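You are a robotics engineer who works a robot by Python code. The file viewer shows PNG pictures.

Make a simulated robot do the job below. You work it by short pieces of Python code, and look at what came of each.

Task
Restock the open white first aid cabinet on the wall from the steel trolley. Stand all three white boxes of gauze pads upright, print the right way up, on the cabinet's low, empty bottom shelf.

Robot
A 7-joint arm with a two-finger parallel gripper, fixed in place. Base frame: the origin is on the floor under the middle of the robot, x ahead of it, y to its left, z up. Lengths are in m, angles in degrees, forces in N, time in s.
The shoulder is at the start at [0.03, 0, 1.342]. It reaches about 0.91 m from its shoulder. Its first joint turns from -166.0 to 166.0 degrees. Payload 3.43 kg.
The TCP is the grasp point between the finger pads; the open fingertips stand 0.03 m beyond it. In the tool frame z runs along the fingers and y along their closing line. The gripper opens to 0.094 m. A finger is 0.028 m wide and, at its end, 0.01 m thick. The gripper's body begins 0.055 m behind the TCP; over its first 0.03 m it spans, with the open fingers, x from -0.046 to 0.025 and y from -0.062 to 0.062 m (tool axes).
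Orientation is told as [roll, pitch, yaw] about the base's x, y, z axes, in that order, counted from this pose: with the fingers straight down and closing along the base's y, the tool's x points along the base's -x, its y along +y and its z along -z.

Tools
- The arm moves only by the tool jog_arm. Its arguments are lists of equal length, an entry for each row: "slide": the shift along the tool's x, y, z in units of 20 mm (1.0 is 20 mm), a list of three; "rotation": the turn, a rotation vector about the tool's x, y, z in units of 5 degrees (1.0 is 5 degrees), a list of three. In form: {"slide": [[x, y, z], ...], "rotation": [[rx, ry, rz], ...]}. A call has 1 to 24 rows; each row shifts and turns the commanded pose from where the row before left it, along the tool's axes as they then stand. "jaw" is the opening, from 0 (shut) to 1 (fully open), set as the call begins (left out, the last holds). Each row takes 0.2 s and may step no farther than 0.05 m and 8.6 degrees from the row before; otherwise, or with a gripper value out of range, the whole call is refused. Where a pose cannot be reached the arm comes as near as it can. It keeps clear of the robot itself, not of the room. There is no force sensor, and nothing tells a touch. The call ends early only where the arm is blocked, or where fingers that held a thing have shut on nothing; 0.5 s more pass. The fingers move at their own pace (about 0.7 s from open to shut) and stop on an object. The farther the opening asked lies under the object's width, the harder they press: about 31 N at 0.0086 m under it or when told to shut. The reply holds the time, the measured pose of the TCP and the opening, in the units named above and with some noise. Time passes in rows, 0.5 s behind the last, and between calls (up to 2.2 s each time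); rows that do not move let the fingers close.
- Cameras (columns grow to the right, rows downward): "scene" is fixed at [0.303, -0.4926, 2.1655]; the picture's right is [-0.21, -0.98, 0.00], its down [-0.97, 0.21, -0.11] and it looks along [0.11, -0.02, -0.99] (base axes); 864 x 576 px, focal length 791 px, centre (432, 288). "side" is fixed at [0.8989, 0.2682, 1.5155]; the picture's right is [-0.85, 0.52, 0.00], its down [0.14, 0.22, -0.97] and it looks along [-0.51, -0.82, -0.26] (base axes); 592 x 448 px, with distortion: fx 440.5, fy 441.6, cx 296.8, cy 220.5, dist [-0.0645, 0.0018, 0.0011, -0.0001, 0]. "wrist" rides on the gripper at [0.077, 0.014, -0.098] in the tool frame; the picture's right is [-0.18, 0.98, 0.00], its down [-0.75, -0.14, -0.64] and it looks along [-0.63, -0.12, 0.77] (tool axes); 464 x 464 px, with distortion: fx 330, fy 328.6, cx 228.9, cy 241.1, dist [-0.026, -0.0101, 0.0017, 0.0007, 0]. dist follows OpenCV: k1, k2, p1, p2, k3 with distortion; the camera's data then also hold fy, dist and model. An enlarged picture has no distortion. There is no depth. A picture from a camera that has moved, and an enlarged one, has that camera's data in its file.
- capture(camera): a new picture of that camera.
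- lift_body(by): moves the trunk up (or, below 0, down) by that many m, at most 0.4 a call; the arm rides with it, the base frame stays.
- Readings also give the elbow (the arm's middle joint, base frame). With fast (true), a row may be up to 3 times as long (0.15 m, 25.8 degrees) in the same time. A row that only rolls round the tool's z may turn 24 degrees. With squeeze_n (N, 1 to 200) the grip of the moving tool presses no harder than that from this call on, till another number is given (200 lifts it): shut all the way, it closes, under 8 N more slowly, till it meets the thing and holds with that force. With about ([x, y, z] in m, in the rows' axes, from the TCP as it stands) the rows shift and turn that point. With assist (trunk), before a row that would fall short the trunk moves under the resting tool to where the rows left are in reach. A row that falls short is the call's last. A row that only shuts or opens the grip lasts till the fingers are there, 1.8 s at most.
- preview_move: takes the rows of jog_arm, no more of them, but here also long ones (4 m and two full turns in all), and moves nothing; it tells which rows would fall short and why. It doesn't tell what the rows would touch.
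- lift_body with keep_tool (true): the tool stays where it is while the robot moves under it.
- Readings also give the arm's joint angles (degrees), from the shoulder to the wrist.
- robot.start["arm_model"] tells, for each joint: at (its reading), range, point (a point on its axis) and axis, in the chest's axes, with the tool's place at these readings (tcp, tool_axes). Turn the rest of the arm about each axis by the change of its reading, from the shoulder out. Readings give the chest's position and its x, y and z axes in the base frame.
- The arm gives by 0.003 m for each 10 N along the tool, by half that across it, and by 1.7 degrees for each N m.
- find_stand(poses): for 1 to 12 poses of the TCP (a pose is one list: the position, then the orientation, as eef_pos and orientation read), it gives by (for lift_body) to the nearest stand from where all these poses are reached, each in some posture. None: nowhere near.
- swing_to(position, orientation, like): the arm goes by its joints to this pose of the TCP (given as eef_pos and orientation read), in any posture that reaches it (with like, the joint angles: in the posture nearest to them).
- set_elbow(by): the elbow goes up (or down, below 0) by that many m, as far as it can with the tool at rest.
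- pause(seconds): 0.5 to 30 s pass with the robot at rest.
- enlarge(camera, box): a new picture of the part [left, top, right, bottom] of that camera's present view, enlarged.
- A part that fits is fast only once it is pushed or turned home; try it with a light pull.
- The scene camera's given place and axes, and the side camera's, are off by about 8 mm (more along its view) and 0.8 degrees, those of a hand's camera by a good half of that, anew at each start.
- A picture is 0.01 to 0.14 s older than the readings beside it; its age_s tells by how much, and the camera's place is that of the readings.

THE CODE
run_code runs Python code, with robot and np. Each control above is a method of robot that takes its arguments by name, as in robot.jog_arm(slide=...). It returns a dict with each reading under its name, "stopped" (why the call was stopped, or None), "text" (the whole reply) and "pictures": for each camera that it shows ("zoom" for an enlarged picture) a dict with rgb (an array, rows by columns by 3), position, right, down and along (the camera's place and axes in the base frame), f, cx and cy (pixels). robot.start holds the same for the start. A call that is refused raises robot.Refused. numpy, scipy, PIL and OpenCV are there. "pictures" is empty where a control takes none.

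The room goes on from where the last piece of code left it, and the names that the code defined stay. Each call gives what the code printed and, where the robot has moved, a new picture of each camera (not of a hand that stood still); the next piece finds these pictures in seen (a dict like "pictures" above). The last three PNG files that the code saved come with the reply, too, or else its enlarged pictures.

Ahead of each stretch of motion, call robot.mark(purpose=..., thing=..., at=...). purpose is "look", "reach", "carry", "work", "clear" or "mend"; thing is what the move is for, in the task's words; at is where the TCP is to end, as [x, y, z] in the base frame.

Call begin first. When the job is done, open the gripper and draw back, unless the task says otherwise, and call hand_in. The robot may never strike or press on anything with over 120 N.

Request:
begin()

```text
The code runs in /workdir/runs/start0.
time_s: 0.0
eef_pos: [0.5232, -0.1442, 1.5752]
orientation: [0.0, 0.0, -0.1]
grip_width: 0.0942
joint angles: [14.5, 28.0, -3.7, 45.1, 1.8, 106.9, -17.2]
elbow: [0.2267, -0.0564, 1.6462]
trunk travel left (down, up): [-0.352, 0.238]
chest position: [0.0, 0.0006, 1.3413]
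chest axes: [[1.0, 0.0, -0.0002], [0.0, 1.0, 0.0001], [0.0002, -0.0001, 1.0]]
at 0 s; pictures: scene, wrist, side
```

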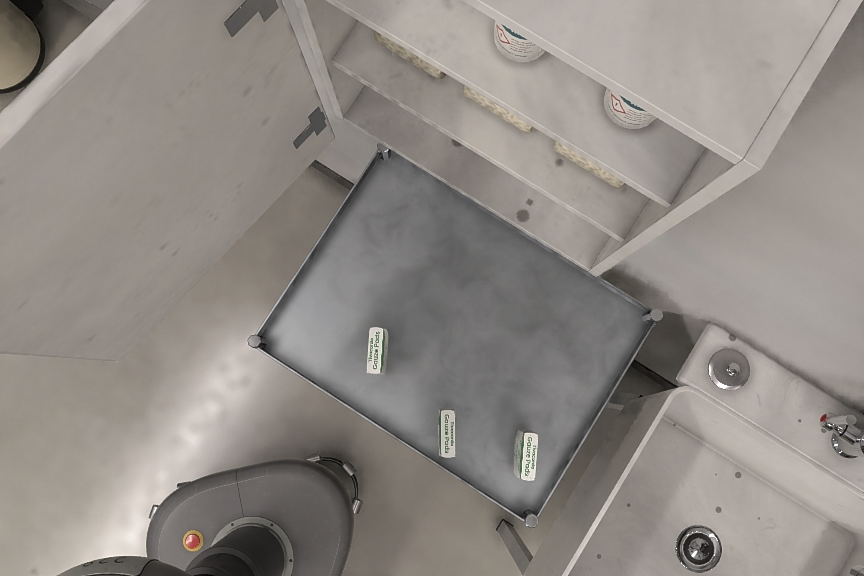

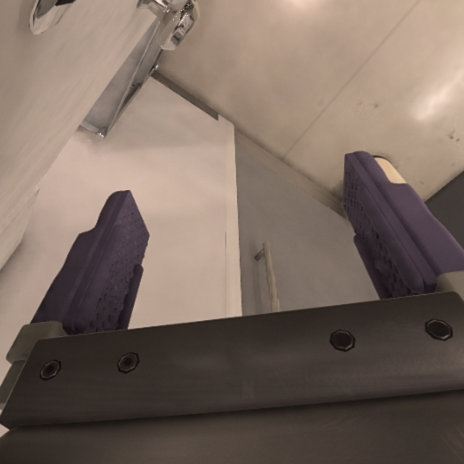

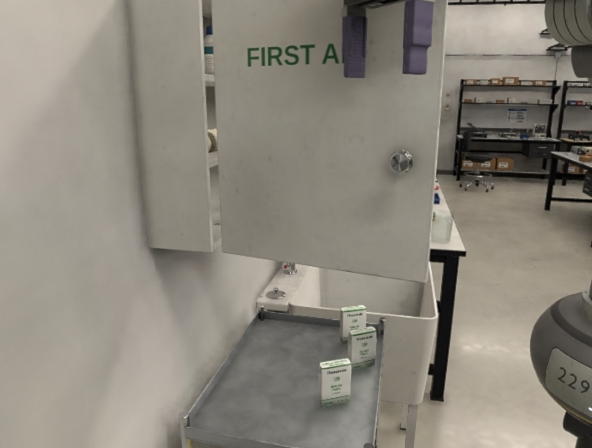

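```python
import pprint
for k,v in robot.start.items():
    if k!='pictures': pprint.pprint((k,v))
for k,p in robot.start['pictures'].items():
    print(k,{a:b for a,b in p.items() if a!='rgb'})
z1=robot.enlarge(camera='side',box=[290,290,410,420])
z2=robot.enlarge(camera='scene',box=[340,310,560,500])
z3=robot.enlarge(camera='side',box=[120,0,320,280])
print(z1['text'])
print({a:b for a,b in z1['pictures']['zoom'].items() if a!='rgb'},z1['pictures']['zoom']['rgb'].shape)
```

```text
('stopped', None)
('text',
 'time_s: 0.0\n'
 'eef_pos: [0.5232, -0.1442, 1.5752]\n'
 'orientation: [0.0, 0.0, -0.1]\n'
 'grip_width: 0.0942\n'
 'joint angles: [14.5, 28.0, -3.7, 45.1, 1.8, 106.9, -17.2]\n'
 'elbow: [0.2267, -0.0564, 1.6462]\n'
 'trunk travel left (down, up): [-0.352, 0.238]\n'
 'chest position: [0.0, 0.0006, 1.3413]\n'
 'chest axes: [[1.0, 0.0, -0.0002], [0.0, 1.0, 0.0001], [0.0002, -0.0001, '
 '1.0]]')
('time_s', 0.0)
('eef_pos', [0.5232, -0.1442, 1.5752])
('orientation', [0.0, 0.0, -0.1])
('grip_width', 0.0942)
('joint angles', [14.5, 28.0, -3.7, 45.1, 1.8, 106.9, -17.2])
('elbow', [0.2267, -0.0564, 1.6462])
('trunk travel left (down, up)', [-0.352, 0.238])
('chest position', [0.0, 0.0006, 1.3413])
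('chest axes',
 [[1.0, 0.0, -0.0002], [0.0, 1.0, 0.0001], [0.0002, -0.0001, 1.0]])
('arm_model',
 {'at': [14.5, 28.01, -3.67, 45.13, 1.8, 106.91, -17.21],
  'axis': [[0.0002, -0.0001, -1.0],
           [0.2503, 0.9682, 0.0],
           [0.4544, -0.1175, 0.883],
           [0.3046, 0.952, -0.0301],
           [0.9138, -0.2832, 0.2911],
           [0.296, 0.9552, -0.0001],
           [0.0002, -0.0001, -1.0]],
  'point': [[0.0297, 0.0001, -0.1654],
            [0.0297, 0.0001, 0.0002],
            [0.0793, -0.0128, 0.0967],
            [0.2265, -0.0533, 0.3041],
            [0.3147, -0.0794, 0.3713],
            [0.5235, -0.1441, 0.4378],
            [0.5235, -0.1441, 0.3678]],
  'range': [[-164.0, 164.0],
            [-84.0, 118.0],
            [-147.0, 147.0],
            [2.0, 147.0],
            [-164.0, 164.0],
            [-115.0, 115.0],
            [-172.0, 172.0]],
  'slides': [False, False, False, False, False, False, False],
  'tcp': [0.5235, -0.1441, 0.2328],
  'tool_axes': [[-1.0, 0.0001, -0.0002],
                [0.0001, 1.0, -0.0001],
                [0.0002, -0.0001, -1.0]]})
scene {'position': array([ 0.303 , -0.4926,  2.1655]), 'right': array([-0.2132, -0.977 ,  0.    ]), 'down': array([-0.9708,  0.2118, -0.1131]), 'along': array([ 0.1105, -0.0241, -0.9936]), 'f': 791.3, 'cx': 432.0, 'cy': 288.0, 'age_s': 0.044}
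wrist {'position': array([ 0.448 , -0.1294,  1.6728]), 'right': array([ 1.837e-01,  9.830e-01, -4.000e-04]), 'down': array([ 0.7544, -0.1407,  0.6413]), 'along': array([ 0.6303, -0.1181, -0.7674]), 'f': 330.0, 'cx': 228.9, 'cy': 241.1, 'fy': 328.6, 'dist': array([-0.026 , -0.0101,  0.0017,  0.0007,  0.    ]), 'model': 'radial', 'age_s': 0.056}
side {'position': array([0.8989, 0.2682, 1.5155]), 'right': array([-0.8517,  0.524 ,  0.    ]), 'down': array([ 0.1369,  0.2224, -0.9653]), 'along': array([-0.5058, -0.8222, -0.2612]), 'f': 440.5, 'cx': 296.8, 'cy': 220.5, 'fy': 441.6, 'dist': array([-0.0645,  0.0018,  0.0011, -0.0001,  0.    ]), 'model': 'radial', 'age_s': 0.029}
3.39 times; it has an f, cx and cy of its own
{'position': array([0.8989, 0.2682, 1.5155]), 'right': array([-0.8517,  0.524 ,  0.    ]), 'down': array([ 0.1369,  0.2224, -0.9653]), 'along': array([-0.5058, -0.8222, -0.2612]), 'f': 1493.9, 'cx': 112.2, 'cy': -235.6, 'age_s': 0.029} (450, 592, 3)
at 0 s; pictures: 002_zoom.png, 003_zoom.png, 004_zoom.png
```

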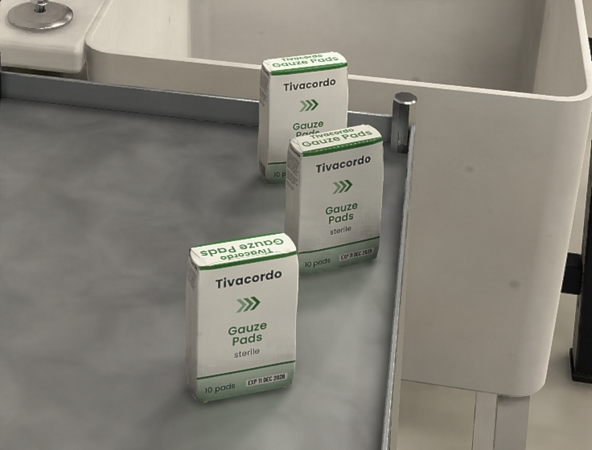

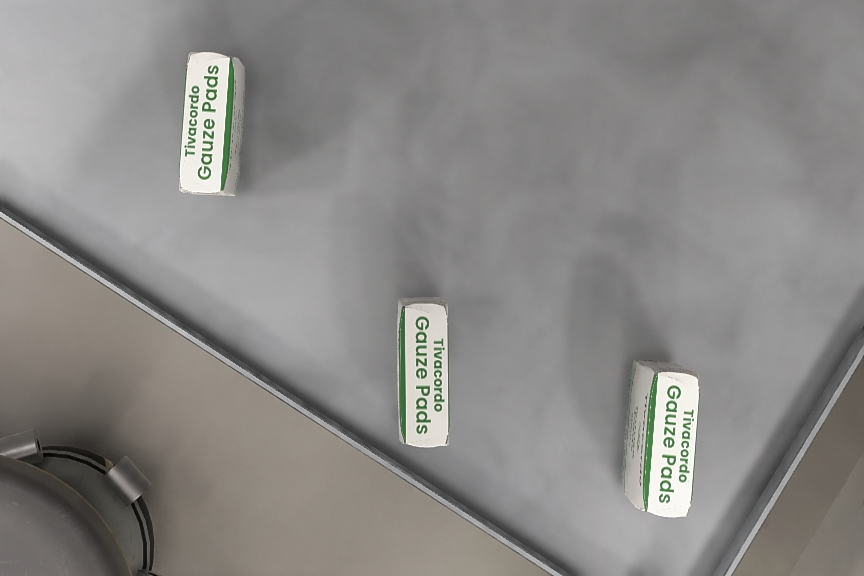

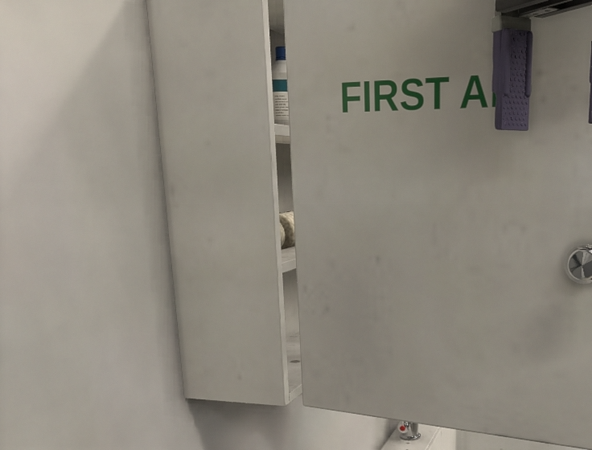

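```python
from PIL import Image
import cv2
Z={}
def zoom(name,cam,box):
    r=robot.enlarge(camera=cam,box=box); p=r['pictures']['zoom']; Z[name]=p
    Image.fromarray(p['rgb']).save(name+'.png'); print(name,p['rgb'].shape,p['f'],p['cx'],p['cy']); return p
def ray(p,u,v):
    if 'dist' in p:
        K=np.array([[p['f'],0,p['cx']],[0,p['fy'],p['cy']],[0,0,1]])
        x,y=cv2.undistortPoints(np.array([[[u,v]]],float),K,np.array(p['dist']))[0,0]
    else:
        x,y=(u-p['cx'])/p['f'],(v-p['cy'])/p['f']
    d=np.array(p['along'])+x*np.array(p['right'])+y*np.array(p['down'])
    return np.array(p['position']),d/np.linalg.norm(d)
def tri(*obs):
    A=np.zeros((3,3));b=np.zeros(3);rs=[]
    for p,u,v in obs:
        o,d=ray(p,u,v);M=np.eye(3)-np.outer(d,d);A+=M;b+=M@o;rs.append((o,M))
    X=np.linalg.solve(A,b)
    return X.round(4),[round(float(np.linalg.norm(M@(X-o))),4) for o,M in rs]
def onz(p,u,v,z):
    o,d=ray(p,u,v);return (o+d*(z-o[2])/d[2]).round(4)
def proj(p,X):
    X=np.atleast_2d(X)-np.array(p['position'])
    c=np.stack([X@np.array(p['right']),X@np.array(p['down']),X@np.array(p['along'])],1)
    K=np.array([[p['f'],0,p['cx']],[0,p.get('fy',p['f']),p['cy']],[0,0,1]])
    uv,_=cv2.projectPoints(c,np.zeros(3),np.zeros(3),K,np.array(p.get('dist',np.zeros(5))))
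    return uv[:,0]
zoom('sb','side',[300,300,400,412])
zoom('sc','side',[170,140,270,270])
zoom('tc','scene',[270,0,420,180])
```

```text
sb (450, 592, 3) 1733.9 83.5 -312.8
sc (450, 592, 3) 1519.3 562.7 279.3
tc (576, 864, 3) 2532.1 710.4 921.6
at 0 s; pictures: sb.png, sc.png, tc.png
```

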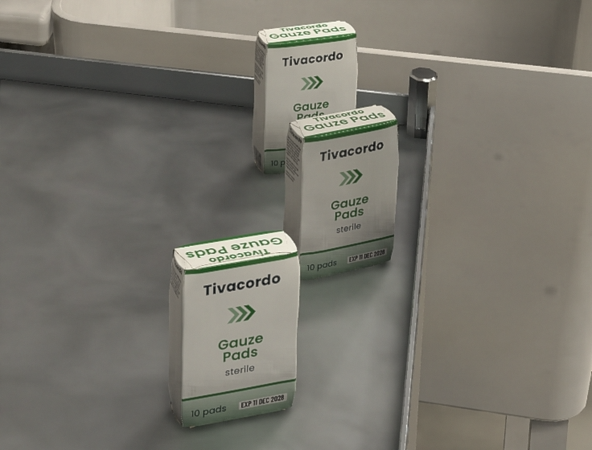

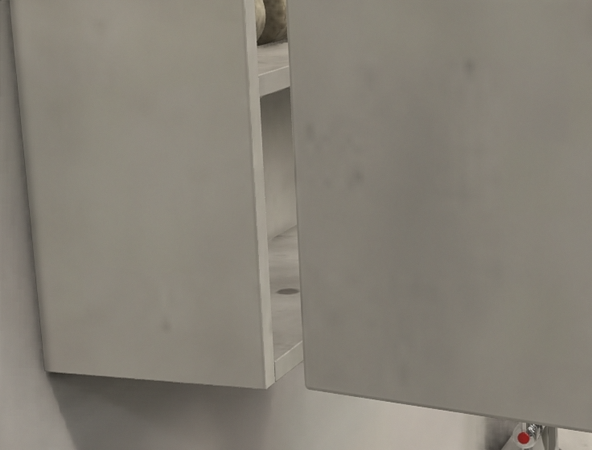

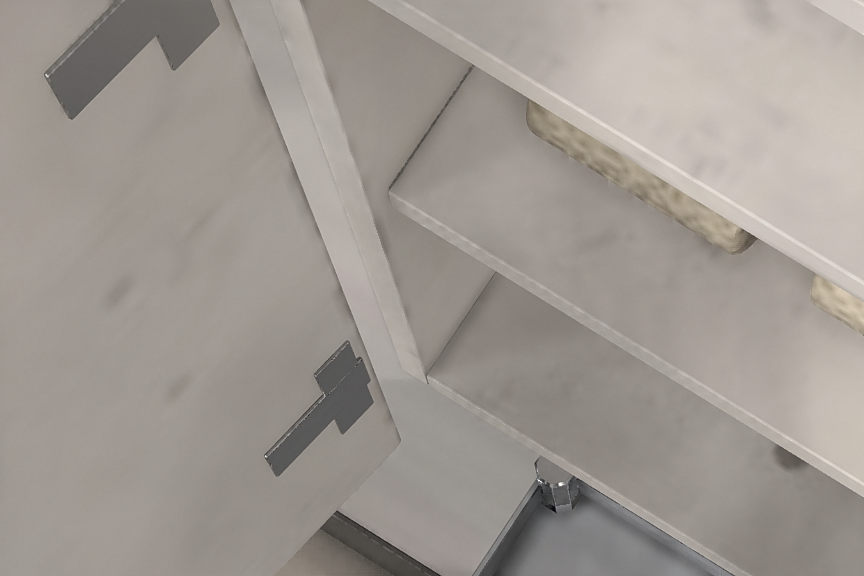

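```python
zoom('tA','scene',[305,303,449,399])
zoom('tBC','scene',[415,398,559,494])
zoom('tr','scene',[560,130,780,340])
```

```text
tA (576, 864, 3) 4747.6 762.0 -90.0
tBC (576, 864, 3) 4747.6 102.0 -660.0
tr (576, 864, 3) 2170.4 -220.8 433.4
at 0 s; pictures: tA.png, tBC.png, tr.png
```

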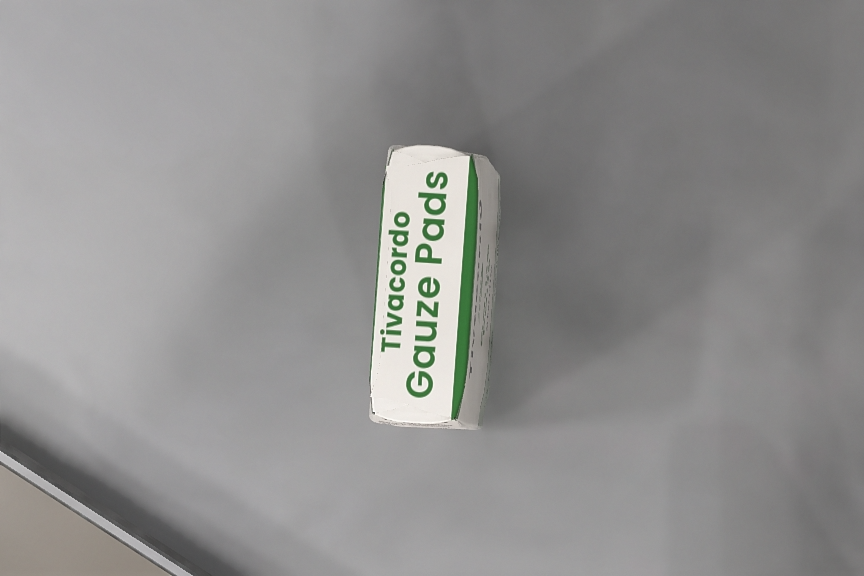

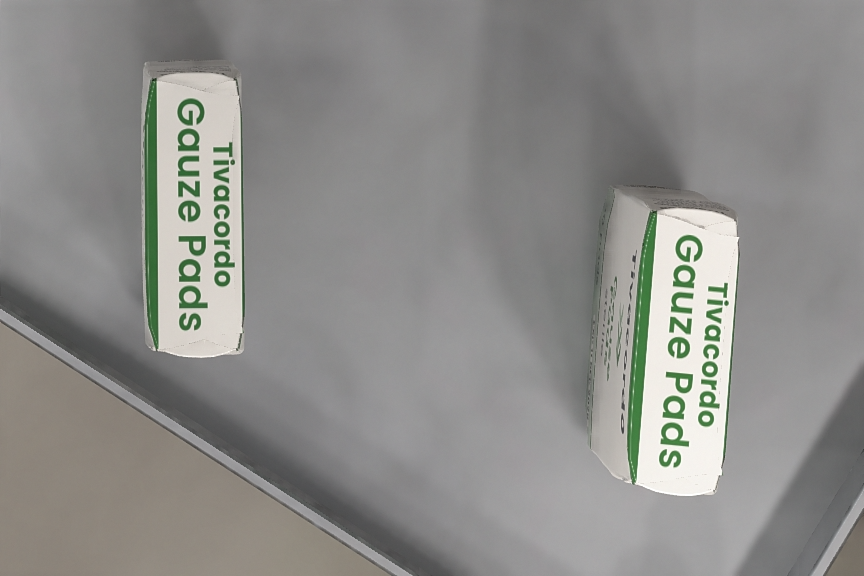

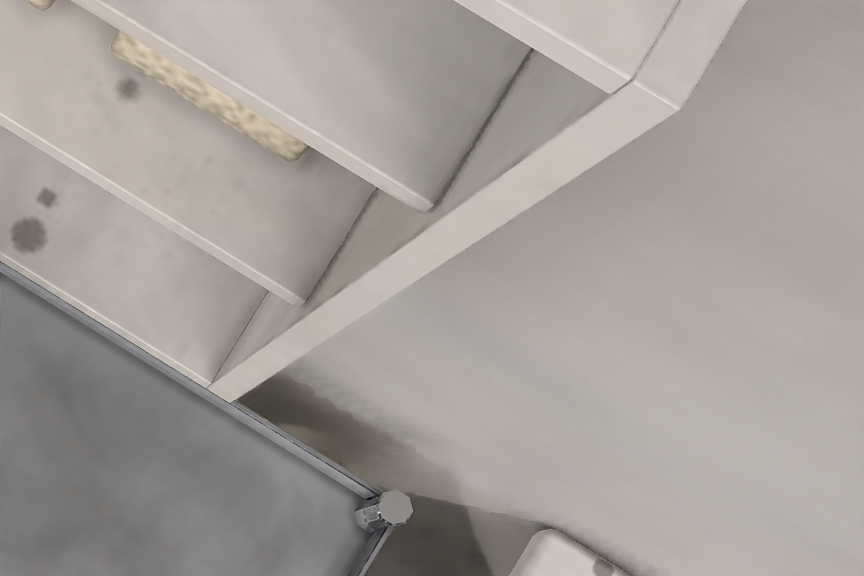

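```python
zoom('sA','side',[290,342,388,416])
zoom('sBC','side',[310,298,408,372])
zoom('st','side',[170,280,400,448])
```

```text
sA (450, 592, 3) 2606.8 42.0 -720.3
sBC (450, 592, 3) 2628.6 -79.2 -461.6
st (450, 592, 3) 1109.6 326.5 -141.7
at 0 s; pictures: sA.png, sBC.png, st.png
```

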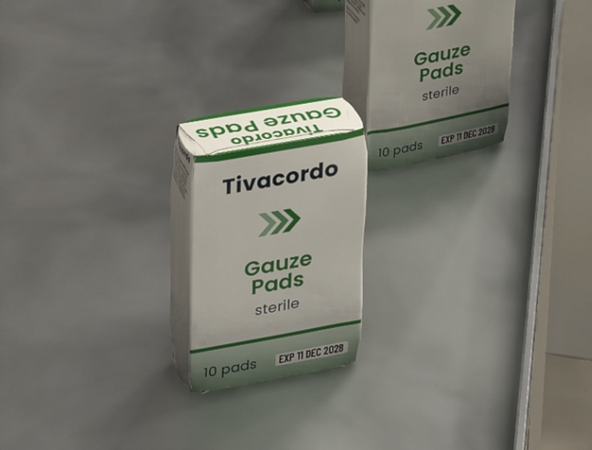

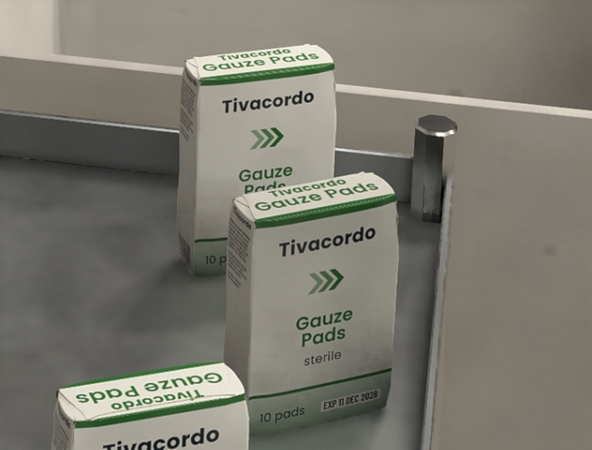

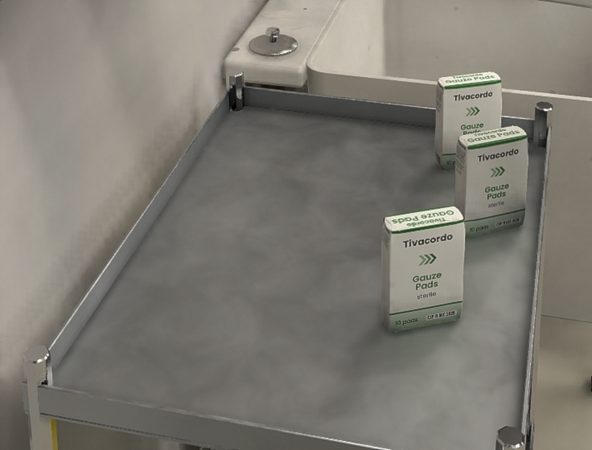

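```python
S=robot.start['pictures']
sc=S['scene'];sd=S['side']
M={
'A_top':((Z['tA'],420,285),(Z['sA'],271,125)),
'A_fl':((Z['tA'],387,150),(Z['sA'],194,156)),
'A_fr':((Z['tA'],370,415),(Z['sA'],364,128)),
'A_bl':((Z['tA'],470,155),(Z['sA'],178,124)),
'A_br':((Z['tA'],455,420),(Z['sA'],342,98)),
'B_top':((Z['tBC'],198,215),(Z['sBC'],314,196)),
'B_fl':((Z['tBC'],154,79),(Z['sBC'],252,221)),
'B_fr':((Z['tBC'],156,351),(Z['sBC'],394,193)),
'B_bl':((Z['tBC'],238,80),(Z['sBC'],234,198)),
'B_br':((Z['tBC'],240,350),(Z['sBC'],372,172)),
'C_top':((Z['tBC'],687,352),(Z['sBC'],258,61)),
'C_fl':((Z['tBC'],654,211),(Z['sBC'],198,79)),
'C_fr':((Z['tBC'],635,484),(Z['sBC'],333,63)),
'C_bl':((Z['tBC'],736,220),(Z['sBC'],185,60)),
'C_br':((Z['tBC'],717,490),(Z['sBC'],316,44)),
'post_nr':((sc,531,520.5),(Z['sBC'],437,124)),
'post_fr':((Z['tr'],395,507),(Z['st'],237,76)),
'post_nl':((sc,254,341.5),(Z['st'],511,436)),
'post_fl':((Z['tc'],555,465),(Z['st'],35,355)),
'cab_floor_l':((Z['tc'],428,375),(Z['sc'],275,362)),
'cab_bot_in':((Z['tc'],427,383),(Z['sc'],275,381)),
'cab_bot_out':((Z['tc'],402,367),(Z['sc'],266,388)),
'door_bot':((Z['tc'],400,440),(Z['sc'],306,388)),
'plug':((sc,731,370),(Z['st'],273,31)),
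'red':((sc,824,418),(Z['sc'],523,438)),
}
for k,v in M.items(): print(k,*tri(*v))
```

```text
A_top [ 0.3673 -0.4199  0.9513] [0.006, 0.006]
A_fl [ 0.4031 -0.4188  0.9511] [0.0062, 0.0062]
A_fr [ 0.3378 -0.4009  0.9506] [0.0061, 0.0061]
A_bl [ 0.397  -0.439   0.9512] [0.0057, 0.0057]
A_br [ 0.332  -0.4217  0.9501] [0.0061, 0.0061]
B_top [ 0.2205 -0.5022  0.9503] [0.006, 0.006]
B_fl [ 0.2564 -0.4988  0.9507] [0.0064, 0.0064]
B_fr [ 0.1902 -0.4849  0.9512] [0.0064, 0.0064]
B_bl [ 0.251  -0.519   0.9502] [0.0056, 0.0056]
B_br [ 0.1855 -0.5053  0.9503] [0.0059, 0.0059]
C_top [ 0.1611 -0.6148  0.9505] [0.0058, 0.0058]
C_fl [ 0.1969 -0.6145  0.9506] [0.0058, 0.0058]
C_fr [ 0.1321 -0.5947  0.9505] [0.0057, 0.0057]
C_bl [ 0.1901 -0.6341  0.9503] [0.0055, 0.0055]
C_br [ 0.1262 -0.6144  0.9506] [0.0056, 0.0056]
post_nr [ 0.0582 -0.6001  0.896 ] [0.0055, 0.0055]
post_fr [ 0.327  -0.8703  0.8894] [0.0026, 0.0026]
post_nl [ 0.4258 -0.2306  0.8955] [0.0067, 0.0067]
post_fl [ 0.6975 -0.4978  0.8951] [0.005, 0.005]
cab_floor_l [ 0.6263 -0.4576  1.2636] [0.0035, 0.0035]
cab_bot_in [ 0.6272 -0.4563  1.2535] [0.0037, 0.0037]
cab_bot_out [ 0.6352 -0.4484  1.2534] [0.0037, 0.0037]
door_bot [ 0.612  -0.4433  1.2501] [0.0068, 0.0068]
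plug [ 0.218  -0.968   0.8874] [0.0058, 0.0058]
red [ 0.1151 -1.0808  0.913 ] [0.0042, 0.0042]
at 0 s; pictures: none, as the robot has not moved
```

```python
n=np.array([np.sqrt(.5),-np.sqrt(.5),0]); l=np.array([np.sqrt(.5),np.sqrt(.5),0]); ez=np.array([0,0,1.])
def W(X): X=np.array(X); return np.array([X@n,X@l,X[2]]).round(4)
def onpl(p,u,v,nn,c):
    o,d=ray(p,u,v);return (o+d*(c-o@nn)/(d@nn))
for z in (1.265,):
    a=onz(Z['tc'],428,375,z);b=onz(Z['tr'],211,383,z);print('floor L,R',a,b,W(a),W(b))
    a2=onz(Z['tc'],496,273,z);b2=onz(Z['tr'],268,292,z);print('floor L,R back',W(a2),W(b2))
LL=a@l;LR=b@l
print('shelf L top',W(onpl(Z['tc'],390,190,l,LL)),'bot',W(onpl(Z['tc'],394,205,l,LL)))
print('shelf R top',W(onpl(Z['tr'],304,298,l,LR)),'bot',W(onpl(Z['tr'],298,307,l,LR)))
print('shelf2 R top',W(onpl(Z['tr'],433,205,l,LR)))
print('top R',W(onpl(Z['tr'],634,80,l,LR)))
for k in ['cab_floor_l','cab_bot_in','cab_bot_out','door_bot','post_nr','post_nl','post_fl','post_fr','A_top','B_top','C_top']: print(k,W(tri(*M[k])[0]))
Lo=tri(*M['cab_bot_out'])[0]@l
print('side back bottom',W(onpl(Z['sc'],48,371,l,Lo)),'front',W(onpl(Z['sc'],266,388,l,Lo)))
nf=onpl(Z['sc'],266,388,l,Lo)@n
for d in (0,0.01,0.02):
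    print(d,'shelf under',W(onpl(Z['sc'],275,92,n,nf+d)),'top',W(onpl(Z['sc'],275,71,n,nf+d)))
print('floor top',W(onpl(Z['sc'],289,351,n,nf)),W(onpl(Z['sc'],289,371,n,nf)))
# box height
o,d=ray(Z['sA'],194,156);X=onz(Z['sA'],194,156,0.951);h=np.array([d[0],d[1],0]);print(X,onpl(Z['sA'],192,392,h,X@h))
print('door outer bottom',tri((sc,119,360),(sd,427,282)))
zoom('g','side',[330,0,460,100])
zoom('cab','scene',[300,0,760,300])
Image.fromarray(S['wrist']['rgb']).resize((928,928),Image.LANCZOS).save('w.png')
```

```text
floor L,R [ 0.6225 -0.4562  1.265 ] [ 0.3854 -0.6956  1.265 ] [0.7628 0.1176 1.265 ] [ 0.7644 -0.2193  1.265 ]
floor L,R back [0.8086 0.1178 1.265 ] [ 0.8103 -0.2194  1.265 ]
shelf L top [0.772  0.1176 1.416 ] bot [0.7717 0.1176 1.4049]
shelf R top [ 0.7802 -0.2193  1.3931] bot [ 0.7765 -0.2193  1.392 ]
shelf2 R top [ 0.7795 -0.2193  1.5497]
top R [ 0.7695 -0.2193  1.711 ]
cab_floor_l [0.7664 0.1193 1.2636]
cab_bot_in [0.7662 0.1208 1.2535]
cab_bot_out [0.7662 0.1321 1.2534]
door_bot [0.7462 0.1193 1.2501]
post_nr [ 0.4655 -0.3832  0.896 ]
post_nl [0.4641 0.138  0.8955]
post_fl [0.8452 0.1412 0.8951]
post_fr [ 0.8466 -0.3842  0.8894]
A_top [ 0.5566 -0.0372  0.9513]
B_top [ 0.511  -0.1992  0.9503]
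C_top [ 0.5486 -0.3208  0.9505]
side back bottom [0.8967 0.1321 1.2535] front [0.7701 0.1321 1.254 ]
0 shelf under [0.7701 0.1024 1.4046] top [0.7701 0.1012 1.4152]
0.01 shelf under [0.7801 0.0801 1.4011] top [0.7801 0.0788 1.4121]
0.02 shelf under [0.7901 0.0578 1.3977] top [0.7901 0.0565 1.409 ]
floor top [0.7701 0.101  1.2645] [0.7701 0.1022 1.2536]
[ 0.4079 -0.4227  0.951 ] [ 0.407274   -0.42225514  0.84888   ]
door outer bottom (array([ 0.4035, -0.1499,  1.2532]), [0.0054, 0.0054])
g (450, 592, 3) 1881.6 -133.9 966.9
cab (576, 864, 3) 1486.2 247.9 540.9
at 0 s; pictures: g.png, cab.png, w.png
```

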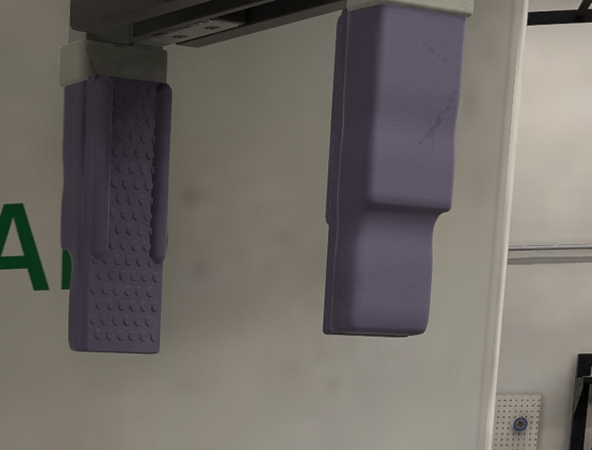

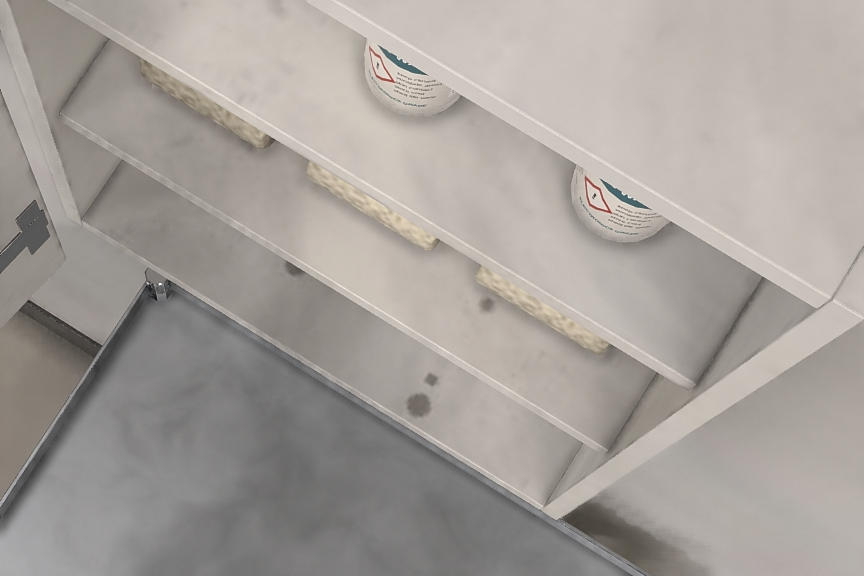

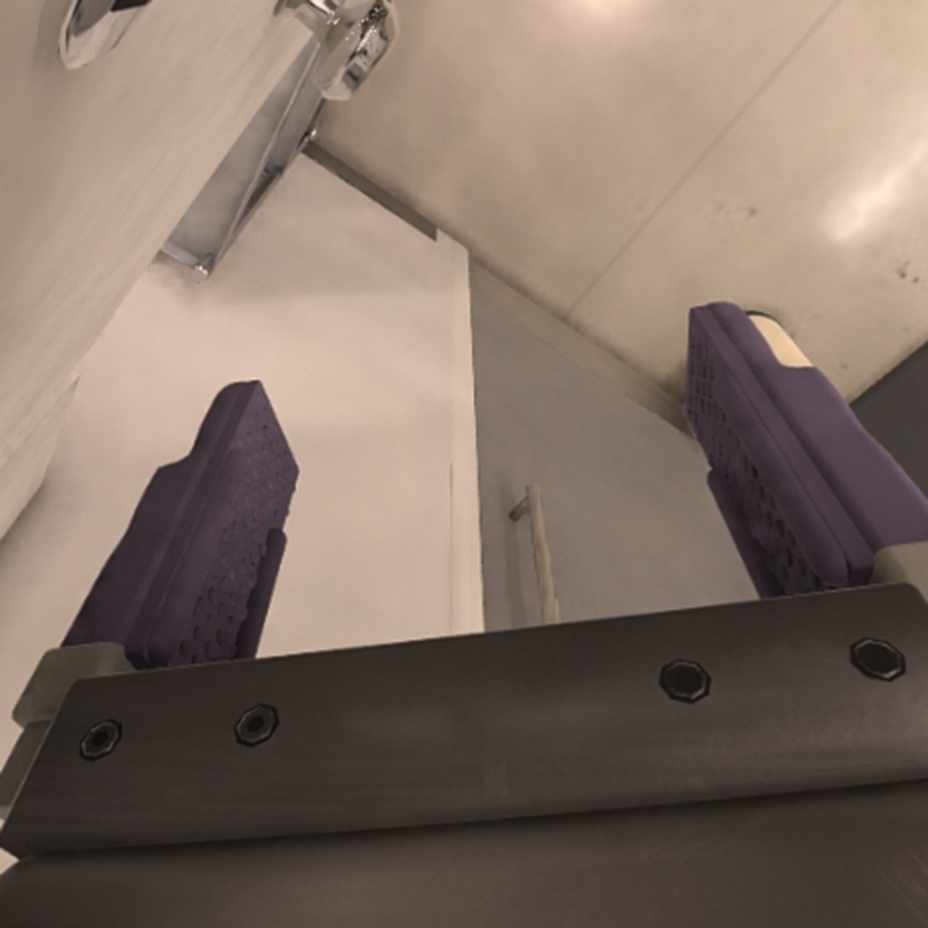

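```python
from scipy.spatial.transform import Rotation as Rot, Slerp
from scipy.optimize import least_squares
AM=robot.start['arm_model']
q0=np.array(AM['at']);AX=np.array(AM['axis']);AX/=np.linalg.norm(AX,axis=1)[:,None];PT=np.array(AM['point']);RG=np.array(AM['range'])
R0=np.diag([-1.,1,-1])
def ori2R(o): return Rot.from_euler('xyz',o,degrees=True).as_matrix()@R0
def R2ori(R): return Rot.from_matrix(R@R0).as_euler('xyz',degrees=True)
def rv(a,t):
    K=np.array([[0,-a[2],a[1]],[a[2],0,-a[0]],[-a[1],a[0],0]]);return np.eye(3)+np.sin(t)*K+(1-np.cos(t))*K@K
def fk(q,zs):
    R=np.eye(3);t=np.array([0,0.0006,zs]);P=[];A=[]
    for i in range(7):
        P.append(R@PT[i]+t);A.append(R@AX[i])
        Ri=rv(AX[i],np.radians(q[i]-q0[i]));t=t+R@(PT[i]-Ri@PT[i]);R=R@Ri
    return R@np.array(AM['tcp'])+t,R@np.array(AM['tool_axes']).T,np.array(P),np.array(A)
def toolR(yaw,pitch,up=True):
    y,p=np.radians([yaw,pitch]);z=np.array([np.cos(y)*np.cos(p),np.sin(y)*np.cos(p),-np.sin(p)])
    x=np.array([np.cos(y)*np.sin(p),np.sin(y)*np.sin(p),np.cos(p)])*(1 if up else -1)
    return np.stack([x,np.cross(z,x),z],1)
def ik(p,R,zs,qs,it=100):
    q=np.array(qs,float)
    for _ in range(it):
        t,Rc,P,A=fk(q,zs);e=np.r_[p-t,0.3*Rot.from_matrix(R@Rc.T).as_rotvec()]
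        if np.linalg.norm(e)<1e-4:break
        J=np.vstack([np.cross(A,t-P).T,0.3*A.T])
        dq=J.T@np.linalg.solve(J@J.T+1e-4*np.eye(6),e);dq*=min(1,0.2/np.abs(dq).max())
        q=np.clip(q+np.degrees(dq),RG[:,0],RG[:,1])
    return q,np.linalg.norm(e)
np.set_printoptions(precision=4,suppress=True,linewidth=160)
print(fk(np.zeros(7),0)[2])
BX={'A':(np.array([.3673,-.4199]),-15.3),'B':(np.array([.2205,-.5022]),-12),'C':(np.array([.1611,-.6148]),-17)}
for zs in (1.1,1.2,1.34):
  print('zs',zs)
  for nm,dy,seed in (('edge',0,[70,60,0,100,120,70,30]),('face',-90,[40,60,0,100,-120,70,-30])):
    for k,(c,yw) in BX.items():
        q,e=ik(np.r_[c,0.925],toolR(yw+dy,18),zs,seed);print(nm,k,q.round(0),round(e,4),'elbow',W(fk(q,zs)[2][3]))
    for ll in (-0.14,-0.05,0.04):
        s=np.sign(seed[4])
        q,e=ik(0.80*n+ll*l+1.345*ez,toolR(-45,18),zs,[55,55,0,60,90*s,20,90*s]);print(nm,ll,q.round(0),round(e,4),'elbow',W(fk(q,zs)[2][3]))
r=robot.preview_move(slide=[[0,3,10]],rotation=[[0,0,0]]);print(r)
```

```text
[[ 0.0297  0.0007 -0.1654]
 [ 0.0297  0.0007  0.0002]
 [ 0.0296  0.0006  0.1095]
 [ 0.0671  0.0007  0.3643]
 [ 0.0295  0.0007  0.4718]
 [ 0.0294  0.0007  0.7003]
 [ 0.0294  0.0007  0.7703]]
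zs 1.1
edge A [ 65.  49.  -3. 120. 125.  68.  11.] 0.0 elbow [ 0.3008 -0.0827  1.3112]
edge B [ 80.  54. -13. 107. 101.  78.  22.] 0.0 elbow [ 0.2747 -0.1642  1.2868]
edge C [ 86.  62. -14.  84.  98.  78.  38.] 0.0 elbow [ 0.2697 -0.2092  1.2367]
edge -0.14 [ 51.  44. -26.  42.  60.  33. 135.] 0.0 elbow [ 0.2961 -0.0225  1.337 ]
edge -0.05 [ 38.  40. -31.  51.  57.  26. 140.] 0.0 elbow [0.2815 0.0335 1.3565]
edge 0.04 [ 25.  42. -42.  53.  54.  24. 151.] 0.0001 elbow [0.275  0.0899 1.3542]
face A [  38.   53.    9.  109. -102.   74.  -21.] 0.0 elbow [0.329  0.064  1.2925]
face B [  53.   48.   -1.  122. -129.   65.   -7.] 0.0 elbow [ 0.315  -0.0186  1.3138]
face C [  62.   53.   -5.  106. -131.   54.  -13.] 0.0 elbow [ 0.3198 -0.0738  1.2881]
face -0.14 [  82.   55.   73.   42.  -62.   34. -172.] 0.0004 elbow [ 0.2851 -0.1346  1.2991]
face -0.05 [  73.   45.   51.   51.  -54.   26. -158.] 0.0 elbow [ 0.2751 -0.0824  1.3417]
face 0.04 [  61.   41.   39.   53.  -57.   25. -145.] 0.0 elbow [ 0.2777 -0.0268  1.3561]
zs 1.2
edge A [ 65.  65.  -3. 113. 128.  72.   4.] 0.0 elbow [ 0.3433 -0.1006  1.3219]
edge B [ 80.  68. -13. 100. 105.  80.  16.] 0.0 elbow [ 0.3043 -0.186   1.3017]
edge C [ 87.  76. -14.  75. 102.  78.  33.] 0.0 elbow [ 0.2844 -0.2261  1.2551]
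edge -0.14 [ 56.  42.  -9.  61.  78.  19. 103.] 0.0 elbow [ 0.2859 -0.0347  1.4458]
edge -0.05 [ 48.  39.  -8.  67.  79.  10. 103.] 0.0001 elbow [0.2756 0.0047 1.462 ]
edge 0.04 [ 50.  38.  12.  69. 101.  -7.  73.] 0.0001 elbow [0.2732 0.0064 1.4645]
face A [  38.   67.    9.  102. -106.   76.  -14.] 0.0 elbow [0.3672 0.069  1.3073]
face B [  52.   64.   -1.  114. -131.   70.   -0.] 0.0 elbow [ 0.3622 -0.0231  1.3235]
face C [  62.   68.   -5.   99. -133.   59.   -7.] 0.0 elbow [ 0.3551 -0.0841  1.3042]
face -0.14 [  57.   42.   -7.   61. -104.  -18.  -76.] 0.0001 elbow [ 0.2848 -0.0383  1.4462]
face -0.05 [  49.   38.   -6.   67. -103.   -9.  -76.] 0.0 elbow [0.2752 0.0013 1.4623]
face 0.04 [  31.   39.  -21.   69. -101.   -7.  -67.] 0.0001 elbow [0.2724 0.0695 1.4614]
zs 1.34
edge A [ 66.  87.  -2.  94. 129.  74.   1.] 0.0001 elbow [ 0.3616 -0.1102  1.3247]
edge B [ 81.  90. -12.  81. 109.  80.  13.] 0.0 elbow [ 0.3121 -0.1971  1.3067]
edge C [ 88.  98. -15.  52. 105.  76.  34.] 0.0 elbow [ 0.2719 -0.2298  1.2531]
edge -0.14 [ 58.  49.  -4.  72. 129.  21.  47.] 0.0 elbow [ 0.3117 -0.0496  1.5502]
edge -0.05 [ 42.  47. -16.  78. 146.  21.  41.] 0.0 elbow [0.3127 0.0256 1.5605]
edge 0.04 [ 26.  49. -28.  79. 158.  19.  41.] 0.0 elbow [0.3063 0.0994 1.5551]
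face A [  38.   89.    8.   83. -110.   77.  -11.] 0.0 elbow [0.3817 0.0734 1.3119]
face B [  52.   86.   -2.   96. -131.   72.    3.] 0.0 elbow [ 0.3833 -0.024   1.3256]
face C [  62.   89.   -5.   80. -133.   60.   -5.] 0.0 elbow [ 0.3678 -0.0896  1.309 ]
face -0.14 [  85.   58.   46.   72. -162.    9.  -57.] 0.0 elbow [ 0.2846 -0.1631  1.5138]
face -0.05 [  73.   52.   37.   78. -160.   16.  -47.] 0.0 elbow [ 0.2991 -0.1034  1.542 ]
face 0.04 [  59.   48.   26.   79. -152.   20.  -43.] 0.0 elbow [ 0.3102 -0.0322  1.5573]
{'stopped': None, 'text': 'every row is in reach', 'every row is in reach': '', 'pictures': {}}
at 0 s; pictures: scene, wrist, side
```

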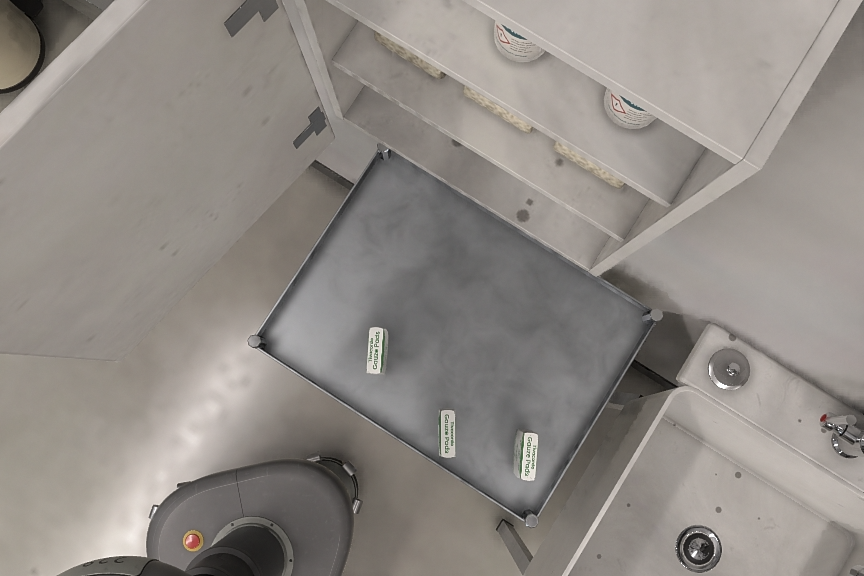

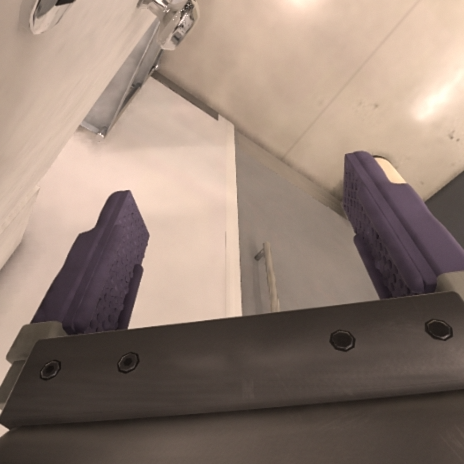

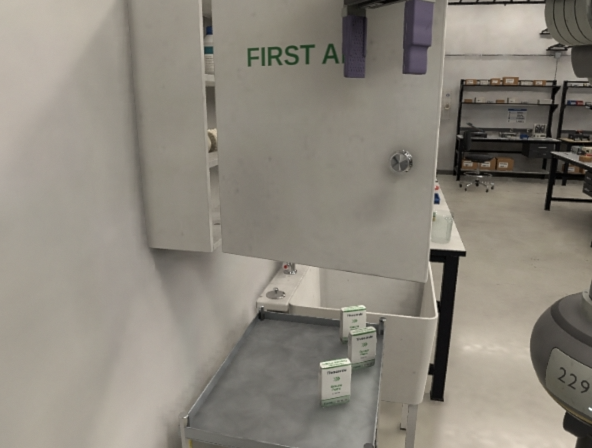

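```python
from scipy.interpolate import BSpline, CubicSpline
from scipy.optimize import minimize
def B(nn,ll,z): return nn*n+ll*l+z*ez
def sdbox(P,c,Rm,h):
    d=np.abs((P-c)@Rm)-h
    return np.linalg.norm(np.maximum(d,0),axis=1)+np.minimum(d.max(1),0)
RW=np.stack([n,l,ez],1)
d0,d1=B(.75,.119,1.49),B(.388,.179,1.49);dd=(d0-d1)/np.linalg.norm(d0-d1)
OBS={'door':((d0+d1)/2,np.stack([dd,np.cross(ez,dd),ez],1),np.array([np.linalg.norm(d0-d1)/2,.014,.24])),
'knob':(B(.435,.20,1.43),RW,np.array([.02,.02,.02])),
'cab':(B(.833,-.05,1.485),RW,np.array([.067,.182,.235])),
'wall':(B(1.0,0,1.2),RW,np.array([.103,2,2])),
'trolley':(B(.655,-.122,.45),RW,np.array([.2,.273,.447]))}
HS=[([0,s*.053,z],.016) for s in(-1,1) for z in(.02,-.01,-.04)]+[([-.01,s*.04,-.085],.04) for s in(-1,0,1)]+[([.085,.005,-.105],.038),([0,0,-.13],.048),([0,0,-.17],.05)]
HP=np.array([h[0] for h in HS]);HR=np.array([h[1] for h in HS])
def spheres(q,zs):
    t,R,P,A=fk(q,zs)
    pts=[P[1]+(P[3]-P[1])*s for s in(.5,.75,1)]+[P[4]+(P[5]-P[4])*s for s in(0,.25,.5,.75,1)]
    return np.vstack([pts,t+HP@R.T]),np.r_[[.06,.06,.075],[.06]*4,.065,HR],t,R
def clear(q,zs):
    P,r,t,R=spheres(q,zs)
    return {k:(sdbox(P,*o)-r).min() for k,o in OBS.items()}
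ZS=1.3413
def axis(yw): return np.array([np.cos(np.radians(yw)),np.sin(np.radians(yw)),0])
RA=toolR(-15.3,20);gA=np.r_[BX['A'][0],0.926]-0.015*axis(-15.3)
preA=gA-0.075*axis(-15.3)+0.05*ez
qA,e=ik(preA,RA,ZS,[75,80,0,100,128,75,0]);print(preA,qA,e)
kn=np.r_[[0]*4,1/3,2/3,[1]*4];ss=np.linspace(0,1,33);BM=BSpline(kn,np.eye(6),3)(ss)
def path(x):
    C=np.vstack([q0,np.insert(x.reshape(4,6),2,-2,axis=1),qA]);return C
def res(x):
    Q=BM@path(x);out=[];T=[];Rs=[]
    for i,q in enumerate(Q):
        P,r,t,R=spheres(q,ZS);T.append(t);Rs.append(R)
        m=min(0.075,0.03+0.012*i)
        for k,o in OBS.items():
            out.append(12*np.maximum(0,(m if k!='trolley' else .04)-(sdbox(P,*o)-r)))
        rad=np.linalg.norm(P[8:,:2]-[.02,0],axis=1)-r[8:]
        out.append(10*np.maximum(0,np.where(P[8:,2]<1.2,.23,.14)-rad))
    T=np.array(T);out+= [3*np.diff(T,axis=0).ravel(),8*np.diff(T,2,axis=0).ravel(),0.5*np.radians(np.diff(Q,axis=0)).ravel()]
    out.append(0.8*np.array([Rot.from_matrix(Rs[i].T@Rs[i+1]).as_rotvec() for i in range(len(Rs)-1)]).ravel())
    return np.concatenate(out)
x0=np.array([[8,0,85,0,95,-17],[30,-10,115,0,70,-10],[80,20,125,50,60,0],[80,60,115,115,70,0]],float).ravel()
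sol=least_squares(res,x0,max_nfev=40,diff_step=1e-3)
C1=path(sol.x);print(C1.round(0))
for q in (BM@C1)[::2]:
    c=clear(q,ZS);t,R,P,A=fk(q,ZS);print(q.round(0),t.round(3),R[:,2].round(2),{k:round(float(v),3) for k,v in c.items() if v<.12})
```

```text
[ 0.2805 -0.3962  0.976 ] [ 74.5771  77.6514  -4.623  110.8773 120.8315  78.165   -5.2326] 6.965738816844342e-05
[[ 14.  28.  -4.  45.   2. 107. -17.]
 [-20.   8.  -2.  78. -21.  94.  26.]
 [ 11. -39.  -2. 142.  33.  58.  20.]
 [ 85.  22.  -2. 149.  46.  63. -22.]
 [ 79.  62.  -2. 123.  97.  66. -14.]
 [ 75.  78.  -5. 111. 121.  78.  -5.]]
[ 14.  28.  -4.  45.   2. 107. -17.] [ 0.524 -0.144  1.574] [ 0. -0. -1.] {'door': -0.027, 'knob': 0.102}
[ 0. 17. -3. 64. -6. 99.  2.] [ 0.495 -0.042  1.57 ] [ 0.   -0.12 -0.99] {'door': 0.071, 'knob': 0.105}
[-6.  6. -2. 81. -6. 91. 14.] [0.444 0.002 1.552] [ 0.05 -0.11 -0.99] {'door': 0.074, 'knob': 0.108}
[-4. -4. -2. 98. -0. 83. 19.] [0.391 0.012 1.521] [ 0.07 -0.   -1.  ] {'door': 0.075, 'knob': 0.116}
[  2. -12.  -2. 112.   9.  75.  19.] [0.346 0.007 1.482] [ 0.09  0.15 -0.98] {'door': 0.08}
[ 12. -17.  -2. 124.  19.  69.  16.] [ 0.314 -0.008  1.441] [ 0.14  0.28 -0.95] {'door': 0.073}
[ 23. -17.  -2. 133.  27.  65.  11.] [ 0.294 -0.031  1.399] [ 0.2   0.37 -0.91] {'door': 0.08}
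[ 35. -13.  -2. 139.  34.  63.   5.] [ 0.277 -0.06   1.359] [ 0.25  0.44 -0.86] {'door': 0.076, 'knob': 0.108}
[ 47.  -6.  -2. 143.  40.  62.  -1.] [ 0.262 -0.092  1.323] [ 0.31  0.5  -0.81] {'door': 0.077, 'knob': 0.11}
[ 58.   3.  -2. 144.  45.  62.  -6.] [ 0.25  -0.123  1.29 ] [ 0.41  0.54 -0.74] {'door': 0.077}
[ 67.  14.  -2. 143.  52.  62. -11.] [ 0.243 -0.157  1.258] [ 0.52  0.55 -0.65] {'door': 0.075}
[ 73.  25.  -2. 140.  60.  63. -14.] [ 0.243 -0.195  1.224] [ 0.65  0.51 -0.56] {'door': 0.095}
[ 77.  37.  -2. 136.  70.  64. -15.] [ 0.25  -0.237  1.183] [ 0.77  0.41 -0.49] {}
[ 79.  48.  -2. 131.  81.  66. -15.] [ 0.26  -0.28   1.134] [ 0.86  0.27 -0.44] {}
[ 79.  58.  -3. 124.  94.  68. -13.] [ 0.27  -0.323  1.08 ] [ 0.91  0.11 -0.41] {}
[ 77.  68.  -3. 118. 107.  72. -10.] [ 0.278 -0.361  1.025] [ 0.92 -0.06 -0.38] {'trolley': 0.104}
[ 75.  78.  -5. 111. 121.  78.  -5.] [ 0.28  -0.396  0.976] [ 0.91 -0.25 -0.34] {'trolley': 0.056}
at 0 s; pictures: none, as the robot has not moved
```

```python
def res2(x):
    Q=BM@path(x)
    zz=np.array([fk(q,ZS)[0][2] for q in Q[:4]])
    return np.r_[res(x),0.2*np.maximum(0,Q[:,3]-134),20*np.maximum(0,1.576-zz[1:])]
sol=least_squares(res2,sol.x,max_nfev=40,diff_step=1e-3)
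C1=path(sol.x);print(C1.round(0))
for q in (BM@C1)[::2]:
    c=clear(q,ZS);t,R,P,A=fk(q,ZS);print(q.round(0),t.round(3),R[:,2].round(2),{k:round(float(v),3) for k,v in c.items() if v<.12})
def resample(poses,dmax=0.04,amax=7.0,ease=(2,2)):
    # poses: dense list of (p,R); gives poses a row apart, easing in and out
    ds=[max(np.linalg.norm(b[0]-a[0])/dmax,np.degrees(Rot.from_matrix(a[1].T@b[1]).magnitude())/amax)+1e-9 for a,b in zip(poses,poses[1:])]
    s=np.r_[0,np.cumsum(ds)];N=1
    while True:
        i=np.arange(N);w=np.minimum(1,np.minimum((i+1)/(ease[0]+1),(N-i)/(ease[1]+1)))
        if w.sum()>=s[-1]:break
        N+=1
    u=np.clip(np.cumsum(w)/w.sum()*s[-1],0,s[-1])
    P=np.array([p for p,_ in poses]);sl=Slerp(s,Rot.from_matrix(np.array([R for _,R in poses])))
    return [(np.array([np.interp(x,s,P[:,k]) for k in range(3)]),sl(x).as_matrix()) for x in u]
def rows(start,poses):
    p,R=start;sl=[];ro=[]
    for p2,R2 in poses:
        sl.append((R.T@(p2-p)/0.02).tolist());ro.append((Rot.from_matrix(R.T@R2).as_rotvec(degrees=True)/5).tolist());p,R=p2,R2
    return dict(slide=sl,rotation=ro)
CMD=(np.array(robot.start['eef_pos']),ori2R(robot.start['orientation']))
dense=[fk(q,ZS)[:2] for q in BSpline(kn,C1,3)(np.linspace(0,1,201))];dense[0]=CMD
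P1=resample(dense[:141],0.045,8);P2=resample(dense[140:],0.045,8)
print(len(P1),len(P2),P1[-1][0])
print(robot.preview_move(**rows(CMD,P1[:24]))['text'])
```

```text
[[ 14.  28.  -4.  45.   2. 107. -17.]
 [-20.   9.  -2.  76. -19.  96.  24.]
 [ 12. -41.  -2. 134.  30.  72.  15.]
 [ 87.  17.  -2. 136.  35.  77. -12.]
 [ 80.  60.  -2. 123.  95.  65. -12.]
 [ 75.  78.  -5. 111. 121.  78.  -5.]]
[ 14.  28.  -4.  45.   2. 107. -17.] [ 0.524 -0.144  1.574] [ 0. -0. -1.] {'door': -0.027, 'knob': 0.102}
[  0.  17.  -3.  62.  -5. 101.   1.] [ 0.492 -0.038  1.578] [-0.   -0.11 -0.99] {'door': 0.071, 'knob': 0.112}
[-5.  5. -2. 78. -5. 95. 12.] [0.436 0.004 1.571] [ 0.03 -0.1  -0.99] {'door': 0.074}
[-4. -5. -2. 93. -0. 89. 16.] [0.379 0.009 1.55 ] [ 0.04 -0.   -1.  ] {'door': 0.074}
[  3. -13.  -2. 106.   7.  84.  17.] [0.332 0.    1.521] [ 0.06  0.13 -0.99] {'door': 0.08}
[ 13. -18.  -2. 117.  16.  80.  14.] [ 0.299 -0.015  1.487] [ 0.09  0.27 -0.96] {'door': 0.074}
[ 25. -19.  -2. 125.  23.  78.  10.] [ 0.281 -0.039  1.453] [ 0.14  0.37 -0.92] {'door': 0.078}
[ 37. -16.  -2. 130.  28.  76.   6.] [ 0.268 -0.072  1.418] [ 0.19  0.45 -0.88] {'door': 0.076, 'knob': 0.118}
[ 49.  -9.  -2. 133.  33.  75.   2.] [ 0.258 -0.109  1.384] [ 0.25  0.52 -0.82] {'door': 0.075, 'knob': 0.108}
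[ 59.  -0.  -2. 134.  37.  75.  -2.] [ 0.248 -0.148  1.35 ] [ 0.35  0.58 -0.73] {'door': 0.074, 'knob': 0.117}
[ 68.  10.  -2. 134.  44.  74.  -5.] [ 0.241 -0.187  1.313] [ 0.48  0.6  -0.63] {'door': 0.082}
[ 75.  22.  -2. 132.  52.  73.  -8.] [ 0.242 -0.226  1.272] [ 0.64  0.56 -0.53] {'door': 0.109}
[ 78.  33.  -2. 130.  63.  72. -10.] [ 0.25  -0.265  1.224] [ 0.77  0.46 -0.44] {}
[ 80.  45.  -2. 127.  76.  70. -10.] [ 0.262 -0.303  1.167] [ 0.87  0.31 -0.39] {}
[ 79.  56.  -3. 122.  91.  71. -10.] [ 0.273 -0.337  1.102] [ 0.92  0.13 -0.37] {}
[ 77.  67.  -3. 117. 106.  73.  -8.] [ 0.28  -0.368  1.036] [ 0.93 -0.05 -0.36] {'trolley': 0.113}
[ 75.  78.  -5. 111. 121.  78.  -5.] [ 0.28  -0.396  0.976] [ 0.91 -0.25 -0.34] {'trolley': 0.056}
22 12 [ 0.2429 -0.2339  1.2633]
every row is in reach
at 0 s; pictures: scene, wrist, side
```

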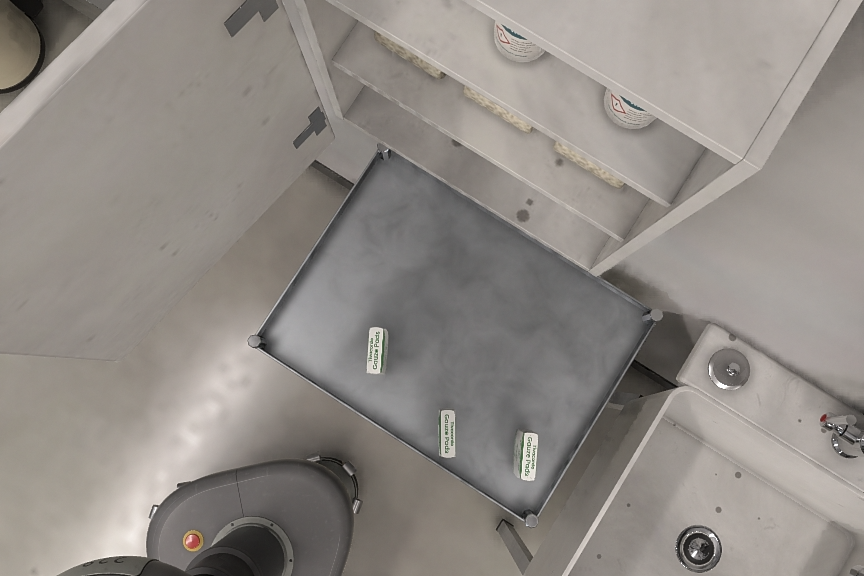

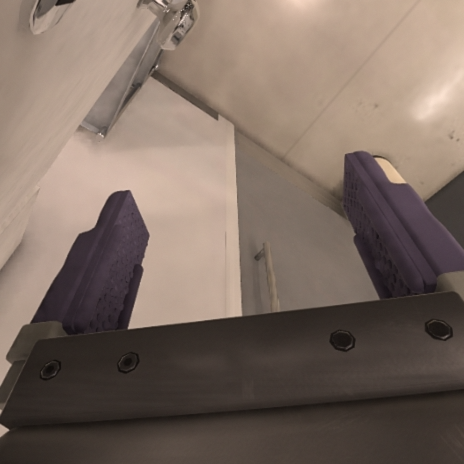

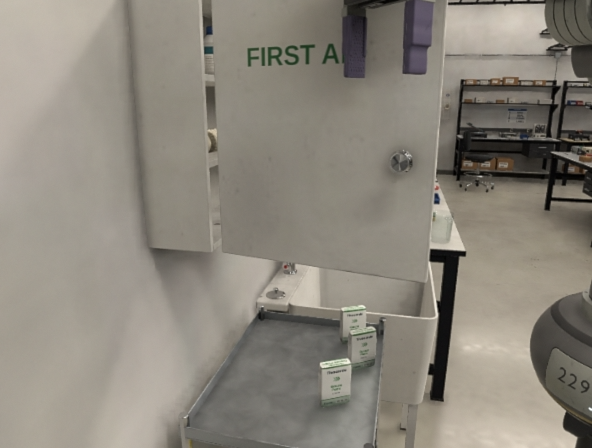

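```python
LOG=[]
def go(poses,**kw):
    global CMD
    r=robot.jog_arm(**rows(CMD,poses),**kw);CMD=poses[-1];LOG.append(r)
    print(r['text']);print('stopped',r['stopped'],'err',np.array(r['eef_pos'])-CMD[0],Rot.from_matrix(ori2R(r['orientation'])@CMD[1].T).as_rotvec(degrees=True).round(2),'tcpW',W(r['eef_pos']),'elbowW',W(r['elbow']))
    return r
robot.mark(purpose='reach',thing='first box of gauze pads',at=gA.round(3).tolist())
r1=go(P1)
```

```text
time_s: 5.0
eef_pos: [0.2437, -0.2347, 1.2631]
orientation: [40.6, 47.9, -91.2]
grip_width: 0.0942
joint angles: [39.3, 31.9, -44.2, 131.4, 62.9, 89.6, -18.7]
elbow: [0.1795, -0.1577, 1.6359]
joints allow a turn about the tool's z of: [190.0, -160.0]
trunk travel left (down, up): [-0.352, 0.238]
chest position: [-0.0001, 0.0004, 1.3413]
chest axes: [[1.0, 0.0, -0.0002], [0.0, 1.0, 0.0002], [0.0002, -0.0002, 1.0]]
stopped None err [ 0.0008 -0.0008 -0.0002] [0.13 0.   0.21] tcpW [0.3383 0.0064 1.2631] elbowW [0.2384 0.0154 1.6359]
at 5 s; pictures: scene, wrist, side
```

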